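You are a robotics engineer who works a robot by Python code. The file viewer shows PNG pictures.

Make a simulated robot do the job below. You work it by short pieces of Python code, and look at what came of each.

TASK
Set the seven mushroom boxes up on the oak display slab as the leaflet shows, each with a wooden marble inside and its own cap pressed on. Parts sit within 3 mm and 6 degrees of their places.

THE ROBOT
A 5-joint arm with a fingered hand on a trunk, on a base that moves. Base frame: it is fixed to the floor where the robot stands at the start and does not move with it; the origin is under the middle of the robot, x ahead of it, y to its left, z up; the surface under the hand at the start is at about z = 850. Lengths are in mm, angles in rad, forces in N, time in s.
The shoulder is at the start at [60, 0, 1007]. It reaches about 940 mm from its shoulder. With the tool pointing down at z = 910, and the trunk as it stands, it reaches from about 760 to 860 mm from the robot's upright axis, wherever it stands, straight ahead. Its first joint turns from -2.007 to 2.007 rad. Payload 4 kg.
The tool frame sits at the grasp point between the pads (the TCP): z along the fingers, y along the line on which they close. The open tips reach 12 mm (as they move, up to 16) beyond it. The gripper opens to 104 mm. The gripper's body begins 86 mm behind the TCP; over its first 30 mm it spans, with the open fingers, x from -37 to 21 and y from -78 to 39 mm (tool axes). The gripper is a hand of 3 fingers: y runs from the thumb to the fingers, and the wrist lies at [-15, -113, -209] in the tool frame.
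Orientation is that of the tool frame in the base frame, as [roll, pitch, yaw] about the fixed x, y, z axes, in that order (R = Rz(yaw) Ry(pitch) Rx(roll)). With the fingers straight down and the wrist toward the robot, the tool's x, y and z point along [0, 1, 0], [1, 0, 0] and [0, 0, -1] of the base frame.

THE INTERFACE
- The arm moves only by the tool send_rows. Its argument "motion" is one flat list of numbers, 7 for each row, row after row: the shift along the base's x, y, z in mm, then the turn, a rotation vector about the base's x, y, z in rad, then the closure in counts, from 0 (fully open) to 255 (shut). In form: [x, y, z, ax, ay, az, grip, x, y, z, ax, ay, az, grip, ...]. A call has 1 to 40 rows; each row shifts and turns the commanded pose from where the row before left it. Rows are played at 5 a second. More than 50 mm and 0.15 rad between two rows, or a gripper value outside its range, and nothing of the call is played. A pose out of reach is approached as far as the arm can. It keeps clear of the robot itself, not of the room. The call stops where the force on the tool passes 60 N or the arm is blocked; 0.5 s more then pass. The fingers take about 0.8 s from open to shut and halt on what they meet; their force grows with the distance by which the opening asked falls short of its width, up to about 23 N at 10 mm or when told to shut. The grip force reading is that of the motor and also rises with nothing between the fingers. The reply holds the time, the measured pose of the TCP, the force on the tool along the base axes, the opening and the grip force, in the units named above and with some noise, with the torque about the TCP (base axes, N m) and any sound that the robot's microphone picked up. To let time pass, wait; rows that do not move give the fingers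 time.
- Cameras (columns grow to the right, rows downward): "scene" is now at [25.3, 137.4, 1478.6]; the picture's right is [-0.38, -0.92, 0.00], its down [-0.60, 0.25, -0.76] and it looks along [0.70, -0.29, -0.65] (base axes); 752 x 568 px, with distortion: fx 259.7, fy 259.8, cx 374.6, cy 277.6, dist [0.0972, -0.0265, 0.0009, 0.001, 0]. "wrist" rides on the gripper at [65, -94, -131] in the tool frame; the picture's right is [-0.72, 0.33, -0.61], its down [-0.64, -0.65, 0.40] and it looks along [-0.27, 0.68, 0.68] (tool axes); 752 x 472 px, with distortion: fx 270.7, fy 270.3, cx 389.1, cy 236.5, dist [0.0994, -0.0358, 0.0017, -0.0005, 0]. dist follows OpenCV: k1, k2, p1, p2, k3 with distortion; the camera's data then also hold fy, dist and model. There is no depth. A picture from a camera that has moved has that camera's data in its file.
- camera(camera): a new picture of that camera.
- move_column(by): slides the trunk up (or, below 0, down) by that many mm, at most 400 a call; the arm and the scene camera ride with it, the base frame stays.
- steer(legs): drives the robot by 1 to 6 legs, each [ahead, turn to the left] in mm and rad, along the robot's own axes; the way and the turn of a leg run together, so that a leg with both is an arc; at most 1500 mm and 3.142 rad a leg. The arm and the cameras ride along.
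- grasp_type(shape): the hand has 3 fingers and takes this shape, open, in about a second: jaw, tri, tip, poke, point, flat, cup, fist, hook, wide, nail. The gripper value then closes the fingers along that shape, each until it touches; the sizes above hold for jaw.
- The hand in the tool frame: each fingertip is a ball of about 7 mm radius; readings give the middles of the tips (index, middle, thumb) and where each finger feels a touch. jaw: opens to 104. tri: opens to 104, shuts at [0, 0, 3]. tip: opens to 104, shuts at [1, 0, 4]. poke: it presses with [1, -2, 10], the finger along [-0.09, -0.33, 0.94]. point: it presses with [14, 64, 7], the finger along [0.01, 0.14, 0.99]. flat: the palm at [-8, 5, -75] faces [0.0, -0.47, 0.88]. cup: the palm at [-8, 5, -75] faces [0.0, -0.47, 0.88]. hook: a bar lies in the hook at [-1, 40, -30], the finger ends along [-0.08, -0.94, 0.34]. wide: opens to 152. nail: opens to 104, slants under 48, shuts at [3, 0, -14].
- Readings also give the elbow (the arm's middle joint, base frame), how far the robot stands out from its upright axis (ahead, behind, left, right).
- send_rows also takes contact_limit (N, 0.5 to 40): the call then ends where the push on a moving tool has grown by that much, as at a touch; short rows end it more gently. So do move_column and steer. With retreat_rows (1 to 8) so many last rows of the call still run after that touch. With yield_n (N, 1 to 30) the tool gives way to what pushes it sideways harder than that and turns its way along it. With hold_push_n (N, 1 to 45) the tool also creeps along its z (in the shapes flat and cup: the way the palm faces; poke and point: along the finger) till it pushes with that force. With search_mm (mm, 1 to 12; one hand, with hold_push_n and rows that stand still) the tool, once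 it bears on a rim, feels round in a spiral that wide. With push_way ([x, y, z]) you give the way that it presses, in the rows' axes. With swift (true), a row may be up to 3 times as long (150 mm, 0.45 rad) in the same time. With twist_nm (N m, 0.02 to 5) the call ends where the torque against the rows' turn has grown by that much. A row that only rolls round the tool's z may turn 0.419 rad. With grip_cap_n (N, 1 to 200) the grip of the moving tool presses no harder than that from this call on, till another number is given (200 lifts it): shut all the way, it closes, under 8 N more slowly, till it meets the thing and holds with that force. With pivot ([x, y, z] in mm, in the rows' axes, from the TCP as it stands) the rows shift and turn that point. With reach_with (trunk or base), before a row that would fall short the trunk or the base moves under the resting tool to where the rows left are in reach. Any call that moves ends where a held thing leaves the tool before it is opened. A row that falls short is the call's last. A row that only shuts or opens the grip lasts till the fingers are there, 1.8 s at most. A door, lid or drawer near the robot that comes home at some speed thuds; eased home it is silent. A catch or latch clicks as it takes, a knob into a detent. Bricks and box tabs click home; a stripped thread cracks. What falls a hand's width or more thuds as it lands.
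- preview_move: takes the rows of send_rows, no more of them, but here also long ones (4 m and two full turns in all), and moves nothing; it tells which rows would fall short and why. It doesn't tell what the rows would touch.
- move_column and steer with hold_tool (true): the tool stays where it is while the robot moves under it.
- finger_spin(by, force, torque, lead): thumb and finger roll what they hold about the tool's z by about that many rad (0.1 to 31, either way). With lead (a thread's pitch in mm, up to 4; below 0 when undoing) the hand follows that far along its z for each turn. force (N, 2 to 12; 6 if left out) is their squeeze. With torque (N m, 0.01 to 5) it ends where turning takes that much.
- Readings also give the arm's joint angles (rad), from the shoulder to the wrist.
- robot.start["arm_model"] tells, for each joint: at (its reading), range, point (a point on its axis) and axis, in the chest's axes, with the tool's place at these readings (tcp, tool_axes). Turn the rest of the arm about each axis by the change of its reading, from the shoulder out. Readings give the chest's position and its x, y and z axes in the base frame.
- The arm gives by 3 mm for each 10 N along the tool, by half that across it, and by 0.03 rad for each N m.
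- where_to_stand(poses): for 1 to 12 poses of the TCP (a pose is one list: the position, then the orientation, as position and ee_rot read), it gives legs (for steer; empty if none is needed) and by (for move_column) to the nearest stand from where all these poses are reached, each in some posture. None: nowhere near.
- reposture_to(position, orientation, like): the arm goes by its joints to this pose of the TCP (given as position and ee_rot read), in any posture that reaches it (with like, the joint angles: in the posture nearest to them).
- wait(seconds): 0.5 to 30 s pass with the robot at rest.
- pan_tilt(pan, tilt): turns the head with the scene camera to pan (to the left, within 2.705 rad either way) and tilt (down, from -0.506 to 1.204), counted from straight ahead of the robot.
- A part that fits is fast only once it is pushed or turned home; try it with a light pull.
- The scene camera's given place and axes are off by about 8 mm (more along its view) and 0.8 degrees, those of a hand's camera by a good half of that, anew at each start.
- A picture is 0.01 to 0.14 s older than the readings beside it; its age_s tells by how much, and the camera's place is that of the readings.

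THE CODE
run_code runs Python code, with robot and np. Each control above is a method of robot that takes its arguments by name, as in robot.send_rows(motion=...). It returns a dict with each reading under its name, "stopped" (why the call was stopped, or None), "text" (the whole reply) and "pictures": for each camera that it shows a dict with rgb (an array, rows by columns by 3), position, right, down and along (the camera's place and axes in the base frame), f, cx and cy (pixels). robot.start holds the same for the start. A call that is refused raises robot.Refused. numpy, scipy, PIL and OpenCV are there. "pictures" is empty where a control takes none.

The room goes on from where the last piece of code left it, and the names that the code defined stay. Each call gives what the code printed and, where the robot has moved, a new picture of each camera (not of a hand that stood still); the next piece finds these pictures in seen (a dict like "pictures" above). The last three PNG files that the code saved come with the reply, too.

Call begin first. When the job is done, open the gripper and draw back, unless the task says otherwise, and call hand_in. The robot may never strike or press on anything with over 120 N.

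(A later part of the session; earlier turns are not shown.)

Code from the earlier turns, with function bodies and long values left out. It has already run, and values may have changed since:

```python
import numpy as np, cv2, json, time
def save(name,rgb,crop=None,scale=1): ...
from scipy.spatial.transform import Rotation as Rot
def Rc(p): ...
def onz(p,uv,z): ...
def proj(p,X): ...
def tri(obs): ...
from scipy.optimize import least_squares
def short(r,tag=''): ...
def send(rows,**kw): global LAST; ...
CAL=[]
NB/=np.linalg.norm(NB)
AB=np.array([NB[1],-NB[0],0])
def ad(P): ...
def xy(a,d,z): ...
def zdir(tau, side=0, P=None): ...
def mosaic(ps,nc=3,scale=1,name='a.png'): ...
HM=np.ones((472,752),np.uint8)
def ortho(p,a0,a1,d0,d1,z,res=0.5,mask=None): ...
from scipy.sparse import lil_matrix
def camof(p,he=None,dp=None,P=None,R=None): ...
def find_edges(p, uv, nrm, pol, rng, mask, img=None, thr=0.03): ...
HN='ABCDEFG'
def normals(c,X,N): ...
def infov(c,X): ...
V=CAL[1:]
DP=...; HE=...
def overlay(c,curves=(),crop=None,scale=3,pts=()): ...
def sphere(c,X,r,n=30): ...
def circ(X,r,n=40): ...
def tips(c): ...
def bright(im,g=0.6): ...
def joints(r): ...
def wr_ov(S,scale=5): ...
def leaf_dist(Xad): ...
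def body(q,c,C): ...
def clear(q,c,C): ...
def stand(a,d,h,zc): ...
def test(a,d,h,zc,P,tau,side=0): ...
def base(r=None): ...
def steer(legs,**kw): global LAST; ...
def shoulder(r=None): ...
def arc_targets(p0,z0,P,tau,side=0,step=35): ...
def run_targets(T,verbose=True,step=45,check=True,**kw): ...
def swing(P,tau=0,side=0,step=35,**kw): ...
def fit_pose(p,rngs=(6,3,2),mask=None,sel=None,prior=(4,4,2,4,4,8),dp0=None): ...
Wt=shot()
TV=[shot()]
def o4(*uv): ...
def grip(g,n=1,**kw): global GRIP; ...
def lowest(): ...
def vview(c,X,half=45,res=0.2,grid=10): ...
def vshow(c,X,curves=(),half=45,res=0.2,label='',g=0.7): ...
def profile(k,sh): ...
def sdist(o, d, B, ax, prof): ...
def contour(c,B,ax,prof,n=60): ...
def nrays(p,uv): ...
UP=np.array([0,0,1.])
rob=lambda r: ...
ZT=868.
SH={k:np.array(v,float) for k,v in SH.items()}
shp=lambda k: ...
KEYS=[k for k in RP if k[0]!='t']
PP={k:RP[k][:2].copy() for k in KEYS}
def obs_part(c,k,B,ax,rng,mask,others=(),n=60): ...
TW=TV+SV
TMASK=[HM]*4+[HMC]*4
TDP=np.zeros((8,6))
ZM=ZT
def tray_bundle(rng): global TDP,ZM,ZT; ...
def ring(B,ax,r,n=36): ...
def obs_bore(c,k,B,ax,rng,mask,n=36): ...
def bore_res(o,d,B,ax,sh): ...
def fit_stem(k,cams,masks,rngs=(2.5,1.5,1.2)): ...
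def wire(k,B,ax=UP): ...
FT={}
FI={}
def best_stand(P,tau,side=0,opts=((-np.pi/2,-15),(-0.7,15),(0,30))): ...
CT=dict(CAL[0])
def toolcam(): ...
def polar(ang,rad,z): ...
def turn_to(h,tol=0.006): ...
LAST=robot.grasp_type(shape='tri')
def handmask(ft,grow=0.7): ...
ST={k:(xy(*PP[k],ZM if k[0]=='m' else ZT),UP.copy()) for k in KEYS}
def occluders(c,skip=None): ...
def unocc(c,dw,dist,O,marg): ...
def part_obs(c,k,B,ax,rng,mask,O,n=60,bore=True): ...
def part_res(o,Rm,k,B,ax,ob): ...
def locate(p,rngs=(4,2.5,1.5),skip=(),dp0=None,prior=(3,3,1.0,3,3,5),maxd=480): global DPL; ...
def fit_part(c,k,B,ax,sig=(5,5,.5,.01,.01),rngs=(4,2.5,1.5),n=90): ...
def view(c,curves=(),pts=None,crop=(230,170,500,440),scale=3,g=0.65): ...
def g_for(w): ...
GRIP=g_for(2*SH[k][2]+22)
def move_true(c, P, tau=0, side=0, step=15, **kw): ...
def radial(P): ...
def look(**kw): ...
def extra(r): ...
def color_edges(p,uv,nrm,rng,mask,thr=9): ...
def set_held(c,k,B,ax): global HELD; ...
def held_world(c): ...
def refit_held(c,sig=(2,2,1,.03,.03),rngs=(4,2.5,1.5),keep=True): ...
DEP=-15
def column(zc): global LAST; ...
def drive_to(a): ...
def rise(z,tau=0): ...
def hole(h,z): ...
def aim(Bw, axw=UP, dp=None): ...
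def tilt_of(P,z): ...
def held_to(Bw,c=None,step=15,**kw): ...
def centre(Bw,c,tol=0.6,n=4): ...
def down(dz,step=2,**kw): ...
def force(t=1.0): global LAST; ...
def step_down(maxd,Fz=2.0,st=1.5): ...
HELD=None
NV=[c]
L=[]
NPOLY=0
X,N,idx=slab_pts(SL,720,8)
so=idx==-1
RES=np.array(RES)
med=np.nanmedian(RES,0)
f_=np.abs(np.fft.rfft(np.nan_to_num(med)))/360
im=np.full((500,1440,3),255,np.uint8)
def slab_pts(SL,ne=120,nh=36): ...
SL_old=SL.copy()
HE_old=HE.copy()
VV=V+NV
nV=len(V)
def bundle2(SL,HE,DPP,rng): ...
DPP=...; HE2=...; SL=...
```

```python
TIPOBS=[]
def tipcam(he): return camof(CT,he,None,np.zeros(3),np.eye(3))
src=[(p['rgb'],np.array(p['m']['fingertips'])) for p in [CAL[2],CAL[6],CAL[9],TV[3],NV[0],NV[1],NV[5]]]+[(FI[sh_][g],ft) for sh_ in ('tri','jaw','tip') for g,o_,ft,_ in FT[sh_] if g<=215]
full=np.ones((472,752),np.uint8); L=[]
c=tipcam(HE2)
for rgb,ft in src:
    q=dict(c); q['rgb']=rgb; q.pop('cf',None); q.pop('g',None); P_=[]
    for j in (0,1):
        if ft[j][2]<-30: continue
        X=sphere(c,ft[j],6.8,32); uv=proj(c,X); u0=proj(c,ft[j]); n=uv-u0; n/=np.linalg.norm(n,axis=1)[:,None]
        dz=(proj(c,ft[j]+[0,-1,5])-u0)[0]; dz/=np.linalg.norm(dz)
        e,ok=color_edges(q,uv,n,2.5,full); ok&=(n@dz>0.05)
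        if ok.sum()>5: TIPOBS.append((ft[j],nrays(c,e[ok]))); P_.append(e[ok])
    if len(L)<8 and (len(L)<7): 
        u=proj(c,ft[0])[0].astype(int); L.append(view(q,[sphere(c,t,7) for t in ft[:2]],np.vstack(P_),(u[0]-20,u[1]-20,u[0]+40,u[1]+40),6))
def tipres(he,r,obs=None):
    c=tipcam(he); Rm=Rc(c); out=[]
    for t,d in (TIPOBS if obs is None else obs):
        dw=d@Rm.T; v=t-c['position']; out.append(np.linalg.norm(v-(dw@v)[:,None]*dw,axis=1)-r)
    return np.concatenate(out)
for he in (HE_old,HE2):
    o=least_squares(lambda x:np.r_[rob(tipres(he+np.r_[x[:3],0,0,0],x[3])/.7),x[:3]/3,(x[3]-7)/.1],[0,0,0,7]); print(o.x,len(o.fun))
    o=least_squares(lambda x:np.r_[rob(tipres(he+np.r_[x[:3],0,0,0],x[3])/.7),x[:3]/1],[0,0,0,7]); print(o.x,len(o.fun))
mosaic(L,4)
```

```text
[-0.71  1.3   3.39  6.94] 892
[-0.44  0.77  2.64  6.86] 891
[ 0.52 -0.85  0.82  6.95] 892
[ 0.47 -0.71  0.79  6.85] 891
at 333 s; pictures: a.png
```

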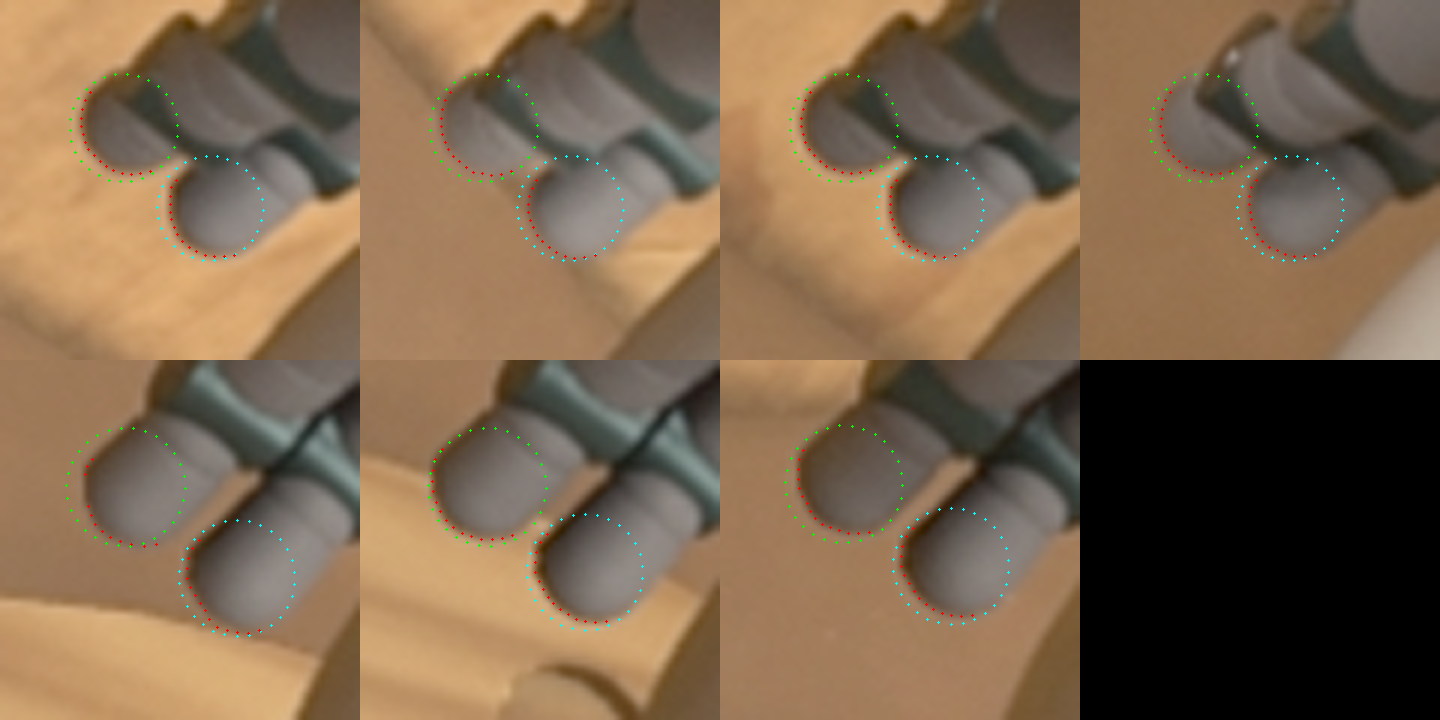

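```python
HE=HE2+np.array([.3,-.5,.5,0,0,0])
def bundle3(SL,DPP,rng):
    X,N,idx=slab_pts(SL,180,40); obs=[]
    for i,p in enumerate(VV):
        c=camof(p,HE,DPP[i]); uv,n=normals(c,X,N); e,ok=find_edges(p,uv,n,1,rng,p.get('mask',HM)); ok&=infov(c,X)
        if i>=nV:
            ok&=idx!=0; dw=X-c['position'];dist=np.linalg.norm(dw,axis=1);dw/=dist[:,None]; ok&=unocc(c,dw,dist+100,[('sA',*ST['sA'])],rng+2)
        if i==0: ok&=~((ad(X)[:,0]>260)&(ad(X)[:,1]<600))
        obs.append((e[ok],n[ok],ok))
    ns=len(SL); S0_=SL.copy()
    def f(x):
        sl=x[:ns];he=np.r_[HE[:3],x[ns:ns+3]];off=x[ns+3:ns+6];dp=x[ns+6:].reshape(-1,6);X,_,_=slab_pts(sl,180,40);res=[]
        for i,p in enumerate(VV):
            e,n,ok=obs[i]; res.append(0.6*rob(((proj(camof(p,he,dp[i]),X[ok])-e)*n).sum(1)/0.4))
        d2=dp.copy(); d2[nV:,:3]-=off
        return np.r_[np.concatenate(res),(d2/np.array([.7,.7,.7,1.5,1.5,1.5])).ravel(),off/[2,2,.3],(sl[1:6]-S0_[1:6])*10]
    o=least_squares(f,np.r_[SL,HE[3:],np.zeros(3),DPP.ravel()],max_nfev=10); x=o.x
    print(np.sqrt(np.mean(o.fun**2))/.6,x[ns:ns+6],x[0],x[27]); return x[:ns],np.r_[HE[:3],x[ns:ns+3]],x[ns+6:].reshape(-1,6)
for rng in (2,1.5): SL,HE,DPP=bundle3(SL,DPP,rng)
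HOLE={HN[k]:SL[6+3*k:9+3*k] for k in range(7)}; ZS=SL[0]; print(HE,ZS,HOLE)
SH_keep={k:v.copy() for k,v in SH.items()}
for p in TW: p.pop('cf',None)
def tray_bundle2(rng):
    global ZT,ZM,TDP
    obs=[]; oth=[(k,xy(*PP[k],ZT),UP) for k in KEYS]
    for i,p in enumerate(TW):
        c=camof(p,None,TDP[i])
        for k in KEYS:
            ob=part_obs(c,k,xy(*PP[k],ZM if k[0]=='m' else ZT),UP,rng,TMASK[i],[o for o in oth if o[0]!=k],36)
            for t,d,e in ob: obs.append((i,k,t,d))
    sk=list(SH); x0=np.r_[ZT,ZM,TDP.ravel(),np.concatenate([PP[k] for k in KEYS]),np.concatenate([SH[k] for k in sk])]
    ip={k:50+2*j for j,k in enumerate(KEYS)}; off=50+2*len(KEYS); isx={}
    for k in sk: isx[k]=slice(off,off+len(SH[k])); off+=len(SH[k])
    nr=sum(len(o[3]) for o in obs); sp=lil_matrix((nr+len(x0),len(x0)),dtype=int); j=0
    for i,k,t,d in obs:
        s_=slice(j,j+len(d)); sp[s_,0:2]=1; sp[s_,2+6*i:8+6*i]=1; sp[s_,ip[k]:ip[k]+2]=1; sp[s_,isx['m' if k[0]=='m' else k]]=1; j+=len(d)
    for j in range(len(x0)): sp[nr+j,j]=1
    sig=np.full(len(x0),5.); sig[2:50]=np.tile([1,1,.7,1.5,1.5,1.5],8); xp=x0.copy(); xp[2:50]=0
    for k in sk:
        if k[0]=='s': sig[isx[k]]=[.3,.3,.1,.05,.2]; xp[isx[k]]=SH_keep[k]
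        if k[0]=='c': sig[isx[k]]=[2,.3,2]; xp[isx[k].start+1]=7.5
    def f(x):
        cs=[camof(p,None,x[2+6*i:8+6*i]) for i,p in enumerate(TW)]; Rs=[Rc(c) for c in cs]; res=[]
        for i,k,t,d in obs:
            B=xy(*x[ip[k]:ip[k]+2],x[1] if k[0]=='m' else x[0]); o=cs[i]['position']; sh=x[isx['m' if k[0]=='m' else k]]
            res.append(0.6*rob((bore_res(o,d@Rs[i].T,B,UP,sh) if t else sdist(o,d@Rs[i].T,B,UP,profile(k,sh)))*270/np.linalg.norm(B-o)/0.5))
        return np.r_[np.concatenate(res),(x-xp)/sig]
    o=least_squares(f,x0,jac_sparsity=sp,max_nfev=20,x_scale='jac'); x=o.x
    ZT,ZM=x[:2];TDP=x[2:50].reshape(8,6)
    for k in KEYS: PP[k]=x[ip[k]:ip[k]+2]
    for k in sk: SH[k]=x[isx[k]]
    print(nr,np.sqrt(np.mean(o.fun[:nr]**2))/.6,ZT,ZM)
ZT-=2;ZM-=2
for rng in (3,2,1.5): tray_bundle2(rng)
for k in KEYS:
    print(k,PP[k],shp(k))
    if k!='sA': ST[k]=(xy(*PP[k],ZM if k[0]=='m' else ZT),UP.copy())
print(TDP)
```

```text
0.6254714217993993 [ 6.32  5.58  4.45  0.33  0.82 -0.09] 892.2781247954973 890.6776156524857
0.6300831906702241 [ 6.28  5.54  4.45  0.35  0.82 -0.09] 892.2724739509059 890.6701061604313
[-3.15  0.98 -3.12  6.28  5.54  4.45] 892.2724739509059 {'A': array([ 95.14, 686.35,  22.61]), 'B': array([181.67, 701.51,  25.59]), 'C': array([273.94, 700.77,  24.13]), 'D': array([359.86, 683.84,  20.74]), 'E': array([138.62, 625.79,  16.51]), 'F': array([226.72, 618.99,  19.54]), 'G': array([315.27, 623.85,  17.63])}
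4741 0.32020794191032886 868.7542537844687 868.0513786904493
5240 0.30031742807788747 868.7767694023981 868.0804651505149
5297 0.30069843161269455 868.7580694306363 868.0970924394009
sA [829.99 781.71] [21.18 60.11 14.92  1.9  10.33]
sF [937.93 801.72] [18.22 52.11 13.68  1.9   9.02]
sE [988.55 810.28] [15.05 44.07 12.39  1.9   7.79]
sD [1064.23  802.45] [19.28 56.16 14.28  1.91  9.62]
sB [942.99 736.77] [24.04 68.07 16.16  1.91 11.57]
sC [1024.99  730.7 ] [22.43 64.08 15.55  1.91 10.95]
sG [1085.43  742.78] [16.5  48.21 13.03  1.9   8.45]
cC [857.8  658.88] [27.04  7.53 14.3 ]
cE [938.17 656.1 ] [19.22  7.53 10.26]
cD [1020.23  651.41] [24.1   7.55 12.47]
cG [813.27 590.04] [20.95  7.53 11.39]
cA [893.4  586.14] [25.47  7.5  13.97]
cB [976.08 583.73] [28.28  7.55 14.98]
cF [1056.78  578.52] [22.48  7.52 11.7 ]
m0 [800.77 531.05] [6.52]
m1 [844.76 529.1 ] [6.52]
m2 [888.66 526.96] [6.52]
m3 [932.54 524.89] [6.52]
m4 [976.42 522.86] [6.52]
m5 [1020.34  520.83] [6.52]
m6 [1064.22  518.83] [6.52]
[[-0.48 -0.08 -0.1  -0.43  0.58  0.87]
 [ 0.94 -0.06 -0.08 -0.42 -0.89 -0.16]
 [-0.1   0.88  0.72  0.52 -0.19  0.82]
 [-0.32 -0.2   1.07 -0.22 -0.02  1.49]
 [-0.1   0.13 -0.69 -0.67  0.19  0.07]
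 [ 0.29 -0.33 -0.76 -0.11 -0.49 -0.42]
 [ 0.58 -0.12 -0.27 -1.62 -1.04 -0.83]
 [-0.84 -0.2   0.12 -1.1   1.1  -1.74]]
at 333 s; pictures: none, as the robot has not moved
```

```python
def tangent_z(o,d,B,ax,prof):
    r,z=prof; oz=(o-B)@ax; dz=d@ax; oh=(o-B)-oz*ax; dh=d-dz[:,None]*ax; dz=np.where(np.abs(dz)<1e-3,-1e-3,dz)
    t=(z[None]-oz)/dz[:,None]; rho=np.linalg.norm(oh[None,None]+t[...,None]*dh[:,None],axis=2); return z[(rho-r[None]).argmin(1)]
def part_obs(c,k,B,ax,rng,mask,O,n=60,bore=True):
    out=[]; o=c['position']; pr=profile(k,shp(k)); dist=np.linalg.norm(B+ax*pr[1].max()/2-o); Rm=Rc(c)
    ct=contour(c,B,ax,pr,n)
    if ct is None: return out
    e,ok=color_edges(c,ct[0],ct[1],rng,mask)
    if k[0]=='s':
        dw=nrays(c,ct[0])@Rm.T
        ok&=bore_res(o,dw,B,ax,SH[k])*270/dist>rng+2.2
        if ad(B)[0]<640 and B[2]<ZS+1: ok&=tangent_z(o,dw,B,ax,pr)>16
    if ok.sum()>=4:
        d=nrays(c,e[ok]); kp=unocc(c,d@Rm.T,dist,O,rng+1)
        if kp.sum()>=4: out.append((0,d[kp],e[ok][kp]))
    if k[0]=='s' and bore:
        b=obs_bore(c,k,B,ax,min(rng,3),mask)
        if b is not None:
            kp=unocc(c,b[0]@Rm.T,dist,O,rng+1)
            if kp.sum()>=6: out.append((1,b[0][kp],b[1][kp]))
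    return out
def fit_multi(cs,k,B,ax,sig=(5,5,5,.03,.03),rngs=(3,2,1.5)):
    B0=B.copy();ax0=ax.copy();x=np.zeros(5); get=lambda x:(B0+x[:3],Rot.from_rotvec([x[3]/100,x[4]/100,0]).apply(ax0)); sg=np.array(sig,float)*[1,1,1,100,100]
    for rng in rngs:
        B,ax=get(x); OB=[(c['position'],Rc(c),part_obs(c,k,B,ax,rng,c['mask'],occluders(c,k),80)) for c in cs]; OB=[o for o in OB if o[2]]
        if not OB: return B0,ax0,(0,9)
        s_=least_squares(lambda x:np.r_[np.concatenate([part_res(o,Rm,k,*get(x),ob) for o,Rm,ob in OB])*.6,x/sg],x,max_nfev=20); x=s_.x
    B,ax=get(x); return B,ax,(len(s_.fun)-5,round(float(np.sqrt(np.mean(s_.fun**2))/.6),2),np.sqrt(np.diag(np.linalg.inv(s_.jac.T@s_.jac))).round(2).tolist())
NV2=[locate(c) for c in NV]
for c in NV2: print(c['dp'],c['q'])
ZF=ZS-6
Bf,ax,q=fit_multi(NV2,'sA',hole('A',ZF),UP); print(ad(Bf),ad(ax),q,HOLE['A'])
ST['sA']=(Bf,UP.copy())
def carry(tau=0):
    # hand up and out to the left, for driving
    z=LAST['chest position'][2]+25
    if LAST['position'][2]<1190:
        P=np.array(LAST['position']); rr=np.linalg.norm((P-shoulder())[:2])
        Q=P-radial(P)*max(0,rr-(740-3.5*tau)); Q[2]=1195
        swing(Q,tau,step=30)
    swing(polar(np.pi/2,620,max(z,1230)),tau,step=30)
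carry(); drive_to(930)
```

```text
[-0.24  1.23 -0.14  1.08 -0.5   0.71] (279, 0.56)
[ 0.49  0.64 -0.6   1.72  1.55  1.33] (299, 0.55)
[ 0.36  0.6  -0.49  0.81  2.36  2.79] (399, 0.47)
[ 0.72  1.58 -0.12  0.17  1.02 -1.8 ] (202, 0.47)
[ 0.25 -0.11 -0.03  0.17 -0.41 -0.58] (258, 0.59)
[ 0.85  0.8   0.37  0.96  0.04 -1.71] (235, 0.37)
[ 96.51 687.8  886.22] [-0.01 -0.02  1.  ] (386, 0.53, [0.61, 0.37, 0.27, 0.67, 1.04]) [ 95.14 686.35  22.61]
[cl 100] ad[150.0, 632.5, 1195.0] t 335.0 pos [647.0, 63.0, 1195.0] rot [3.139, 0.002, 1.418] F [0.0, 0.2, 0.0] open 48.5 gf 0.0   []
[cl 124] ad[-201.3, 591.4, 1233.0] t 338.8 pos [494.3, 382.1, 1233.0] rot [3.141, -0.004, 1.904] F [-0.2, -0.4, 0.3] open 48.5 gf 0.0   []
steer [[0.0, -0.013]] -> [-237.466, -31.031, -1.555]  [497.7, 373.5, 1231.0] 339.4
steer [[1167.466, 0.0]] -> [934.453, -46.17, -1.61]  [869.8, -778.1, 1232.1] 345.7
at 346 s; pictures: scene, wrist
```

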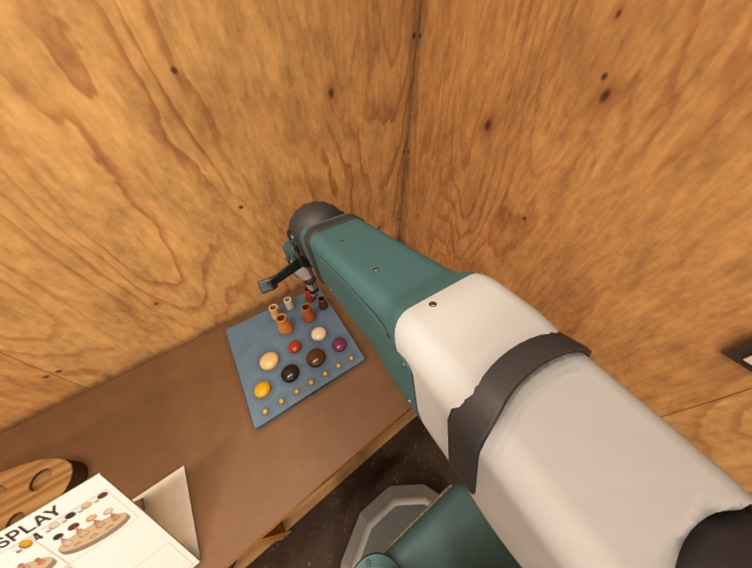

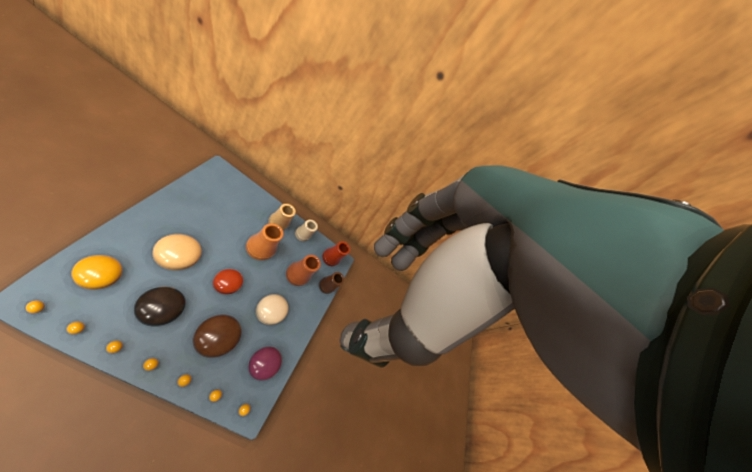

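```python
def drive_to(a):
    assert LAST['position'][2]>1185
    for it in range(8):
        b=base(); da=a-b[0]
        if abs(da)<15: break
        n=int(np.ceil(abs(da)/420)); leg=da/n
        h=-np.pi/2+np.clip(np.arctan((DEP-b[1])/(np.sign(da)*max(abs(leg),350))),-0.05,0.05)
        if abs(h-b[2])>0.008: steer([[0,h-b[2]]])
        steer([[leg,0]])
        assert not LAST['stopped'] and base()[1]<12, base()
def face_tray(dep=DEP,tau=0):
    swing(polar(np.pi/4,620,1230),tau,step=30); turn_to(0,0.02)
    if abs(dep-base()[1])>12: steer([[dep-base()[1],0]])
    swing(polar(0,620,1200),tau,step=30)
def leave_tray(tau=0):
    if abs(base()[2])<0.5:
        swing(polar(0,620,1230),tau,step=30)
        if base()[1]>DEP+12: steer([[DEP-base()[1],0]])
        swing(polar(np.pi/4,620,1230),tau,step=30); turn_to(-np.pi/2,0.02)
    carry(tau)
ST['sA']=(fit_multi(NV2,'sA',hole('A',ZF),UP,sig=(5,5,.5,.002,.002))[0],UP.copy()); print(ad(ST['sA'][0]))
CROP=(270,190,470,400)
def pick_stem(k,tau=0,below=10,cap=8,yoff=0.0):
    global GRIP
    B=ST[k][0]; top=B[2]+SH[k][1]; GRIP=g_for(2*SH[k][2]+18)
    G=B*[1,1,0]+[0,0,top-below]
    G=G-zdir(tau,0,G)*0-radial(B)*(yoff-3.5*np.sin(np.radians(tau)))
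    swing(G+[0,0,60],tau); c=look(); Bf,ax,q,pts=fit_part(c,k,B,UP); print('  seen',ad(Bf-B).round(1),q)
    assert np.linalg.norm((Bf-B)[:2])<2.5 and q[0]>20
    move_true(c,G+[0,0,25],tau); c=look()
    r=move_true(c,G,tau,contact_limit=4); assert not r['stopped']
    for i in range(3):
        c=look(); e=G-c['P']
        if np.linalg.norm(e[:2])<0.9 and abs(e[2])<1.5: break
        if i<2: move_true(c,G,tau,verbose=False)
    v1=view(c,[wire(k,B)],None,CROP,3)
    r=grip(255,3,grip_cap_n=cap); short(r); print(extra(r)[0])
    c=look(skip=(k,)); Bf,ax,q,pts=fit_part(c,k,B,UP,sig=(4,4,.4,.04,.04)); print('  gripped',ad(Bf-B).round(1),ad(ax).round(3),q)
    v2=view(c,[wire(k,Bf,ax)],pts,CROP,3); set_held(c,k,Bf,ax)
    move_true(c,c['P']+[0,0,12],tau,step=6); c=look(); _,_,v3=refit_held(c,sig=(2,2,.5,.03,.03)); v3=cv2.resize(v3,None,fx=.75,fy=.75)
    save('a.png',np.hstack([v1,v2,v3])); rise(1020,tau)
face_tray(); pick_stem('sB')
```

```text
[ 95.96 686.88 886.21]
[cl 428] ad[1446.9, 368.9, 1229.3] t 349.5 pos [817.8, -1249.3, 1229.3] rot [3.138, -0.002, 1.048] F [0.4, -0.1, 0.6] open 48.5 gf 0.0   []
steer [[0.0, 1.608]] -> [936.902, -48.277, -0.019]  [596.2, -330.1, 1230.4] 353.6
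steer [[33.277, 0.0]] -> [933.169, -13.808, -0.015]  [626.3, -319.7, 1229.7] 355.0
[cl 89] ad[946.0, 665.4, 1199.4] t 359.5 pos [936.0, -679.4, 1199.4] rot [-3.138, 0.0, 1.858] F [0.0, 0.2, 1.0] open 48.5 gf 0.1   []
[cl 281] ad[943.6, 736.1, 986.1] t 361.4 pos [1002.1, -654.2, 986.1] rot [3.14, 0.0, 1.869] F [-0.6, 0.4, 0.3] open 48.5 gf 0.0   []
  look tcp [942.8, 736.3, 985.7] dp [-0.1, 0.6, -0.5, -1.1, -0.5, -0.5] (315, 0.47) sd [0.2, 0.2, 0.2] F [-0.01, 0.55, -0.03]
  seen [-0.1 -0.2  0.4] (122, 0.49)
[cl 284] ad[943.8, 739.1, 955.7] t 363.1 pos [1005.0, -653.4, 955.7] rot [3.14, 0.002, 1.869] F [-0.4, -0.2, 0.7] open 48.5 gf 0.1   []
  look tcp [943.6, 738.8, 954.3] dp [-0.3, 0.0, -1.4, -1.1, -0.6, -1.0] (248, 0.54) sd [0.2, 0.2, 0.2] F [-0.06, -0.15, 0.16]
[cl 286] ad[941.3, 735.8, 926.8] t 365.7 pos [1001.1, -652.1, 926.8] rot [3.138, 0.0, 1.869] F [-0.1, -0.7, -0.2] open 48.5 gf 0.0   []
  look tcp [941.7, 736.4, 925.6] dp [0.7, -0.2, -1.1, -1.1, 0.0, -1.1] (204, 0.56) sd [0.2, 0.1, 0.2] F [0.09, -0.09, 0.46]
  look tcp [943.0, 736.8, 926.4] dp [-0.1, 0.5, -1.2, -0.6, 0.3, -0.9] (212, 0.54) sd [0.2, 0.1, 0.2] F [-0.08, -0.14, 0.08]
 t 369.2 pos [1002.7, -653.9, 927.5] rot [3.138, 0.002, 1.869] F [0.12, -0.05, -0.01] open 27.1 gf 6.5   ['touch: [[5.9, 16.2, 4.3], [-8.6, 16.8, 4.2], [-1.0, -16.3, 3.2]]']
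fingertips: [[8.7, 21.9, 4.3], [-9.2, 22.2, 4.0], [-0.2, -20.9, 2.9]]
  look tcp [943.0, 736.7, 926.4] dp [-0.2, 0.6, -1.1, -1.1, -0.1, -0.5] (168, 0.51) sd [0.2, 0.1, 0.2] F [0.46, 0.02, -0.5]
  gripped [0.4 1.3 0.1] [0. 0. 1.] (59, 0.5)
  held sB [-0.1  1.2 57.6] [-0.    0.01 -1.  ]
[cl 285] ad[943.5, 737.6, 939.3] t 370.6 pos [1003.5, -653.6, 939.3] rot [-3.136, -0.001, 1.867] F [0.2, 0.6, -0.6] open 27.4 gf 7.7   ['touch: [[7.0, 16.3, 4.1], [-7.9, 17.4, 4.0], [-1.2, -16.7, 2.7]]']
  look tcp [943.2, 737.5, 938.9] dp [-0.1, 0.3, -0.3, -1.8, -1.0, -0.8] (180, 0.49) sd [0.2, 0.2, 0.2] F [0.01, 0.4, -0.36]
  fit (60, 0.53) base [944.1 738.1 881.6] axis [-0.01  0.02  1.  ]
  held sB [-0.8  0.9 57.3] [ 0.01  0.02 -1.  ]
[cl 286] ad[945.4, 734.7, 1019.8] t 372.3 pos [1001.4, -656.3, 1019.8] rot [-3.138, 0.001, 1.864] F [-0.3, 0.0, -0.9] open 27.4 gf 8.1   ['touch: [[6.3, 15.9, 4.1], [-8.4, 16.6, 3.9], [-1.1, -16.3, 3.0]]']
at 372 s; pictures: scene, wrist, a.png
```

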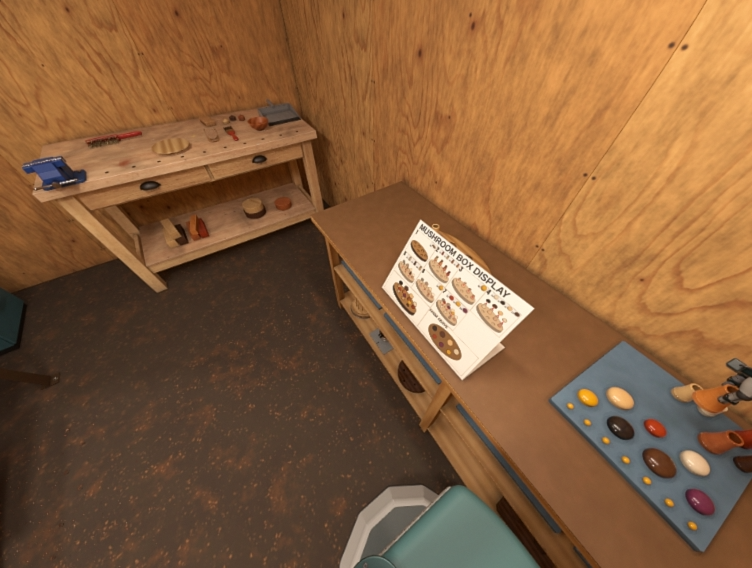

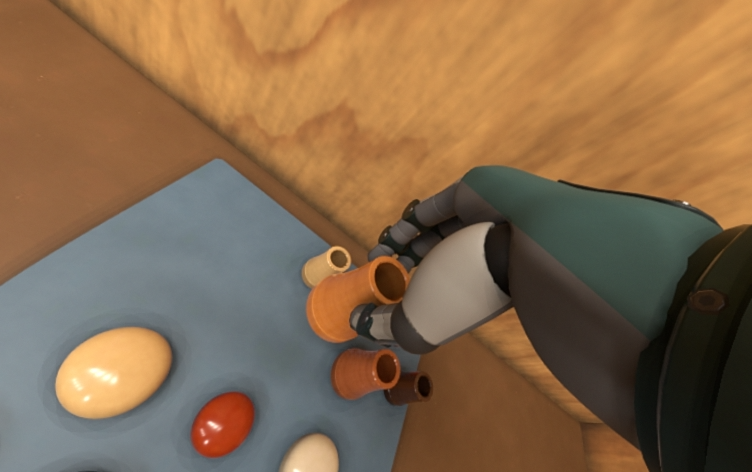

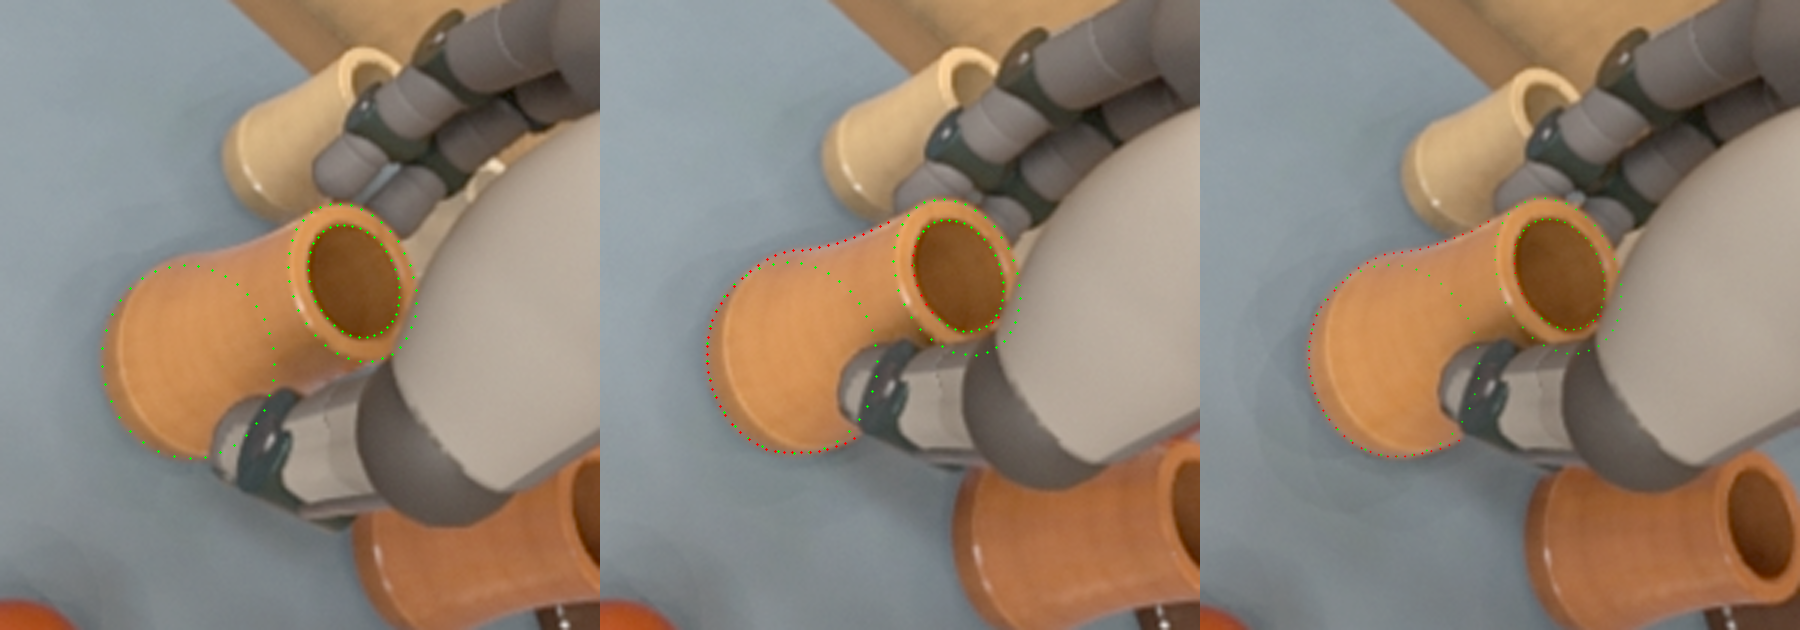

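```python
def stand_table(P,tau,zcs=(1206,1306,1406),As=range(-400,501,50),h=-np.pi/2,d=-28):
    for zc in zcs:
        row=[]
        for a in As:
            t=test(a,d,h,zc,P,tau); row.append('  . ' if not t or t[2][2]<0.45 else f'{t[0]:4.0f}')
        print(zc,' '.join(row))
print('     '+' '.join(f'{a:4d}' for a in range(-400,501,50)))
for k_,tau in (('B',0),('C',0),('D',0),('D',6)):
    print(k_,tau); stand_table(hole(k_,ZF+SH['s'+k_][1]-10),tau)
```

```text
-400 -350 -300 -250 -200 -150 -100  -50    0   50  100  150  200  250  300  350  400  450  500
B 0
1206   .    .    .    .    31   28   25   23   21   21   22   22   22   21   20   19   14   .    . 
1306   .    .    .    .    .    31   30   28   27   28   28   29   28   28   26   24   20   .    . 
1406   .    .    .    .    .    .    .    28   28   29   30   30   30   28   25   .    .    .    . 
C 0
1206   .    .    .    .    .    .     3   10   13   15   17   18   18   18   18   18   17   15   10
1306   .    .    .    .    .    .    .    14   18   21   23   24   25   25   25   24   23   20   14
1406   .    .    .    .    .    .    .    .    .    20   23   25   26   26   26   24   21   .    . 
D 0
1206   .    .    .    .    .    .    .    -8   -2    2    4    6    6    7    7    8    9    8    6
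1306   .    .    .    .    .    .    .    .     2    7    9    9   10   10   11   11   12   13   12
1406   .    .    .    .    .    .    .    .    .    .     9   10   10   11   12   12   13   13   12
D 6
1206   .    .    .    .    .    .    .    .     5   14   17   19   20   21   22   22   22   21   20
1306   .    .    .    .    .    .    .    .    .    18   22   25   27   28   28   29   28   27   25
1406   .    .    .    .    .    .    .    .    .    .    .    24   27   29   30   30   29   26   .
at 372 s; pictures: none, as the robot has not moved
```

```python
Ca=[camof(p) for p in CAL]; Wa=camof(Wt)
print('TL',ad(tri([(Ca[0],(26,108)),(Ca[1],(1086-752,297))])[0]),'TR',ad(tri([(Ca[0],(421,156)),(Ca[1],(1301-752,364))])[0]))
def to_slab(a,zc,tau=0):
    leave_tray(tau)
    if zc>LAST['chest position'][2]+8:
        column(zc); swing(polar(np.pi/2,620,max(1230,zc-90)),tau,step=30)
    drive_to(a)
def hover_stem(h,tau=0):
    P=hole(h,1205); rr=np.linalg.norm((P-shoulder())[:2]); swing(P,tau,step=30)
    held_to(hole(h,ZS+80),step=25); c=look()
    held_to(hole(h,ZS+20),c,step=15,contact_limit=5); assert not LAST['stopped']
    c=look(); Bh,axh,v=refit_held(c,sig=(1,1,.3,.02,.02),rngs=(2.5,1.5),keep=False); print('   model',ad(held_world(c)[0]).round(1))
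    c=centre(hole(h,ZS+5),c)
    v1=view(c,[wire(HELD[0],*held_world(c)),circ(hole(h,SL[27]),HOLE[h][2])],None,CROP,4)
    save('a.png',np.hstack([v,v1])); return c
robot.pan_tilt(pan=1.2,tilt=0.9)
to_slab(200,1306); h='B'; c=hover_stem(h)
```

```text
TL [ 181.56  501.19 1115.63] TR [ 606.43  499.8  1107.23]
[cl 288] ad[945.5, 668.3, 1234.2] t 375.5 pos [938.6, -677.9, 1234.2] rot [3.139, 0.0, 1.859] F [0.1, 0.2, -0.3] open 26.0 gf 8.2   ['touch: [[6.1, 15.7, 3.8], [-7.4, 17.0, 4.1], [-2.1, -16.7, 4.3]]']
[cl 95] ad[504.2, 489.9, 1227.0] t 379.4 pos [626.8, -318.3, 1227.0] rot [-3.139, -0.001, 2.646] F [0.4, 0.2, 0.3] open 26.8 gf 8.4   ['touch: [[7.5, 16.0, 3.9], [-7.7, 17.2, 4.2], [-1.4, -16.3, 2.2]]']
steer [[0.0, -1.556]] -> [933.909, -12.265, -1.598]  [856.1, -1234.4, 1228.1] 383.8
[cl 403] ad[1015.1, 601.3, 1231.5] t 387.7 pos [897.8, -765.5, 1231.5] rot [-3.137, 0.002, 1.845] F [0.0, 0.4, 0.2] open 27.3 gf 8.2   ['touch: [[6.6, 17.9, 4.1], [-7.1, 17.1, 4.1], [-1.5, -15.5, 2.6]]']
column [289.2, -889.3, 1306.5] [897.3, -762.4, 1331.4] 
[cl 402] ad[1013.4, 603.9, 1229.0] t 391.4 pos [899.7, -763.0, 1229.0] rot [3.139, 0.002, 1.848] F [0.2, 0.6, 0.6] open 27.0 gf 7.9   ['touch: [[6.5, 15.7, 4.4], [-8.9, 18.0, 4.2], [-1.9, -15.4, 2.7]]']
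steer [[0.0, 0.035]] -> [936.959, -14.472, -1.562]  [893.7, -743.7, 1229.7] 392.3
steer [[-366.955, 0.0]] -> [569.4, -17.648, -1.56]  [773.6, -397.4, 1228.8] 395.0
steer [[0.0, -0.018]] -> [569.853, -20.339, -1.576]  [774.7, -408.3, 1229.8] 395.9
steer [[-369.4, 0.0]] -> [201.304, -5.418, -1.6]  [665.1, -69.6, 1228.6] 398.7
[cl 106] ad[180.3, 702.3, 1205.7] t 400.7 pos [722.8, 57.0, 1205.7] rot [3.141, 0.0, 1.992] F [0.4, 0.3, -1.2] open 26.9 gf 7.9   ['touch: [[6.5, 15.6, 3.8], [-7.9, 17.0, 4.0], [-0.8, -15.3, 2.5]]']
[cl 93] ad[180.6, 701.4, 1030.2] t 402.9 pos [722.1, 56.4, 1030.2] rot [3.129, -0.006, 1.981] F [0.3, -0.3, -1.0] open 26.9 gf 8.0   ['touch: [[7.1, 16.9, 3.9], [-7.7, 18.0, 4.7], [-1.7, -15.7, 3.4]]']
  look tcp [179.9, 701.0, 1030.3] dp [-0.6, 0.6, -0.1, 2.2, 1.5, 0.9] (287, 0.57) sd [0.4, 0.3, 0.2] F [-0.39, 0.16, -0.44]
[cl 46] ad[181.8, 700.0, 969.9] t 406.3 pos [721.1, 54.8, 969.9] rot [3.122, -0.004, 1.981] F [0.7, -0.2, -0.3] open 26.9 gf 8.3   ['touch: [[7.2, 16.0, 3.5], [-8.2, 17.3, 4.1], [-1.0, -15.3, 2.8]]']
  look tcp [182.3, 698.8, 969.0] dp [0.7, 0.2, -1.3, -1.0, 1.0, 2.1] (248, 0.74) sd [0.2, 0.2, 0.2] F [0.3, -0.27, -0.44]
  fit (55, 0.53) base [182.3 701.6 911.7] axis [ 0.01 -0.01  1.  ]
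   model [182.6 700.8 911.7]
  look tcp [180.6, 699.5, 954.1] dp [-1.5, -0.1, -0.5, -0.4, 1.7, 1.4] (217, 0.74) sd [0.2, 0.2, 0.2] F [0.13, 0.04, -0.57]
   err [-0.8 -0.1 -0.5]
  look tcp [182.0, 699.4, 955.0] dp [0.2, -0.2, -1.0, 0.3, 1.7, 1.3] (223, 0.72) sd [0.2, 0.2, 0.2] F [-0.01, 0.36, -0.27]
   err [ 0.6 -0.2  0.4]
  look tcp [181.7, 699.7, 954.4] dp [0.3, 0.1, -1.0, 0.8, 1.4, -0.1] (217, 0.69) sd [0.2, 0.2, 0.2] F [0.2, 0.22, -0.62]
   err [ 0.3 -0.4 -0.2]
at 410 s; pictures: scene, wrist, a.png
```

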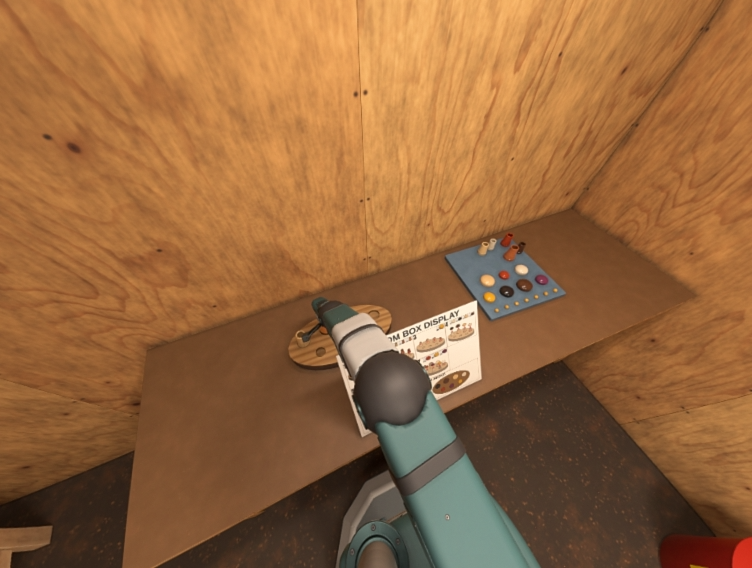

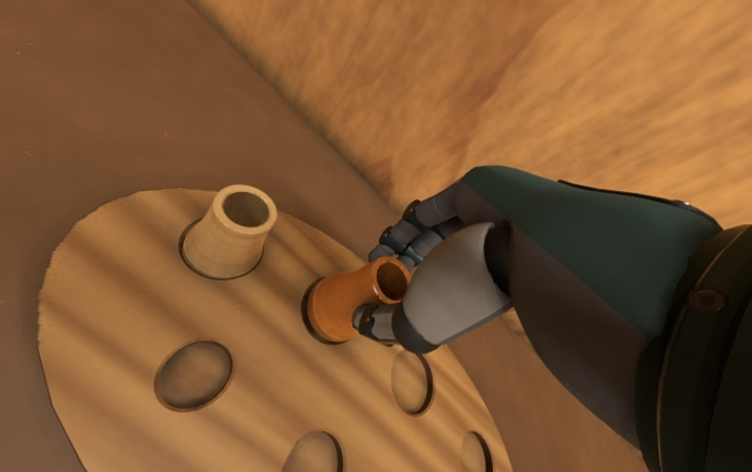

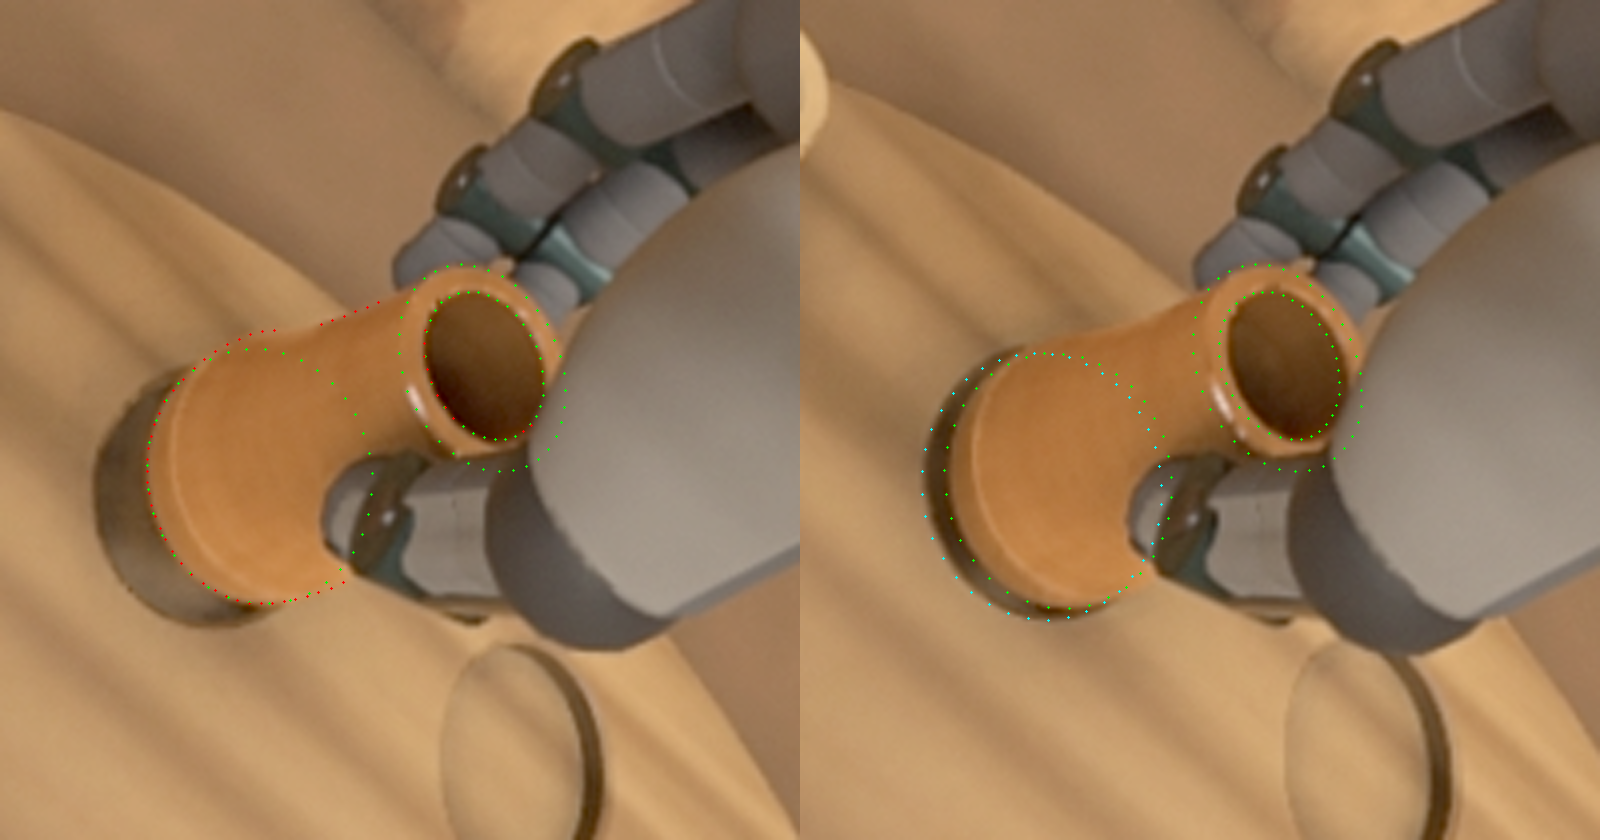

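```python
def centre(Bw,c,tol=0.6,n=4,refit=True):
    for i in range(n):
        if refit: refit_held(c,sig=(.8,.8,.15,.012,.012),rngs=(2.5,1.5))
        e=held_world(c)[0]-Bw; print('   err',ad(e).round(1))
        if np.linalg.norm(e[:2])<tol and abs(e[2])<2.5: break
        held_to(Bw,c,verbose=False); c=look()
    return c
def insert_stem(h,c):
    z0=held_world(c)[0][2]; zc=z0
    F0=force(0.8)
    for i in range(16):
        send([[0,0,-1.5,0,0,0,GRIP]]); F=force(0.6)-F0; zb=z0+LAST['position'][2]-c['m']['position'][2]
        print('    base z %.1f'%zb,F,LAST['wrist_torque'],LAST['opening'])
        if F[2]>2.0:
            if zb<ZF+2.5: return True
            lat=F[:2]/max(np.linalg.norm(F[:2]),1e-6)
            if np.linalg.norm(F[:2])<0.6: return False
            send([[lat[0]*1.0,lat[1]*1.0,1.5,0,0,0,GRIP]])
    return False
def release_stem(h,tau=0):
    global HELD
    k=HELD[0]
    grip(g_for(2*SH[k][2]+6),2); grip(g_for(2*SH[k][2]+18),2); HELD=None; ST[k]=(hole(h,ZF),UP.copy())
    c1=look(); P=c1['P']+[0,0,40]; move_true(c1,P,tau); c2=look()
    P=c2['P']+[0,0,25]+AB*45; move_true(c2,P,tau); c3=look()
    Bf,ax,q=fit_multi([c1,c2,c3],k,hole(h,ZF),UP); print('STANDS',ad(Bf-hole(h,ZF)).round(1),ad(ax).round(3),q)
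    Bf,ax,q=fit_multi([c1,c2,c3],k,hole(h,ZF),UP,sig=(5,5,.5,.002,.002)); ST[k]=(Bf,UP.copy()); print('upright',ad(Bf-hole(h,ZF)).round(1),q)
    save('a.png',np.hstack([view(c1,[wire(k,Bf)],None,CROP,4),view(c3,[wire(k,Bf)],None,(200,190,400,400),4)]))
c=centre(hole(h,ZS+5),c)
ok=insert_stem(h,c); print(ok)
if ok: release_stem(h)
```

```text
fit (55, 0.56) base [182.3 701.8 897.1] axis [0.01 0.01 1.  ]
  held sB [-1.2  1.5 57.3] [-0.    0.02 -1.  ]
   err [ 0.7  0.2 -0.2]
  look tcp [180.7, 698.1, 954.6] dp [-1.1, -0.1, -1.1, 1.6, 1.7, 0.5] (221, 0.73) sd [0.2, 0.2, 0.2] F [0.2, 0.02, -0.29]
  fit (56, 0.5) base [181.3 700.3 897.4] axis [0.01 0.   1.  ]
  held sB [-0.8  1.1 57.3] [-0.01  0.02 -1.  ]
   err [-0.4 -1.2  0.1]
  look tcp [182.1, 699.5, 954.6] dp [-1.6, -0.3, -1.0, 0.7, 1.6, 1.5] (225, 0.72) sd [0.2, 0.2, 0.2] F [0.05, 0.12, -0.42]
  fit (55, 0.43) base [182.9 701.9 897.4] axis [ 0. -0.  1.]
  held sB [-0.7  1.1 57.3] [-0.01  0.02 -1.  ]
   err [1.2 0.4 0.1]
  look tcp [179.9, 699.3, 954.7] dp [0.1, 0.9, -1.7, 0.3, 1.6, 1.1] (216, 0.72) sd [0.2, 0.2, 0.2] F [0.07, -0.03, -0.58]
  fit (56, 0.51) base [180.6 701.5 897.5] axis [ 0. -0.  1.]
  held sB [-0.8  1.  57.3] [-0.01  0.02 -1.  ]
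   err [-1.   0.   0.2]
  look tcp [180.5, 699.5, 954.0] dp [0.5, 1.6, -1.1, 1.1, 1.4, 2.0] (221, 0.74) sd [0.2, 0.2, 0.2] F [0.1, -0.26, -0.44]
    base z 895.6 [ 0.18  0.35 -0.47] [0.01, -0.01, 0.01] 26.9
    base z 894.2 [-0.13  0.   -0.54] [0.0, -0.02, -0.01] 26.9
    base z 892.8 [-0.2   0.53  0.15] [-0.01, 0.04, -0.01] 26.9
    base z 890.6 [-0.41  0.55 -0.15] [-0.01, -0.02, -0.01] 26.6
    base z 888.3 [-0.32  0.45 -0.21] [0.01, 0.02, -0.03] 26.6
    base z 885.6 [-0.52  0.16  0.21] [-0.02, -0.01, 0.02] 26.6
    base z 885.1 [-0.43  1.51  2.2 ] [0.0, 0.03, 0.0] 26.5
True
  look tcp [181.6, 699.5, 942.6] dp [-0.2, -0.3, -1.2, 1.9, 3.3, 2.7] (183, 0.76) sd [0.1, 0.2, 0.2] F [0.01, 0.03, -0.06]
[cl 60] ad[181.4, 699.9, 984.1] t 427.1 pos [720.9, 55.2, 984.1] rot [-3.137, -0.003, 1.986] F [-0.5, 0.3, -0.3] open 47.7 gf 0.0   []
  look tcp [181.1, 699.9, 982.9] dp [-0.4, 0.2, -0.7, -0.3, 0.5, 3.7] (223, 0.68) sd [0.2, 0.2, 0.2] F [0.34, 0.26, 0.19]
[cl 80] ad[225.1, 700.7, 1009.5] t 428.9 pos [735.8, 14.1, 1009.5] rot [-3.138, 0.004, 1.933] F [0.1, 0.2, 0.3] open 47.7 gf 0.0   []
  look tcp [225.9, 700.0, 1008.6] dp [-0.7, -1.3, -0.7, 0.2, 2.7, -0.3] (275, 0.64) sd [0.3, 0.3, 0.2] F [-0.21, 0.01, 0.27]
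STANDS [ 1.4  2.7 -0.1] [-0.01 -0.03  1.  ] (177, 0.52, [0.96, 0.37, 0.59, 0.63, 1.3])
upright [0.5 0.6 0. ] (177, 0.61, [0.32, 0.14, 0.4, 0.19, 0.2])
at 429 s; pictures: scene, wrist, a.png
```

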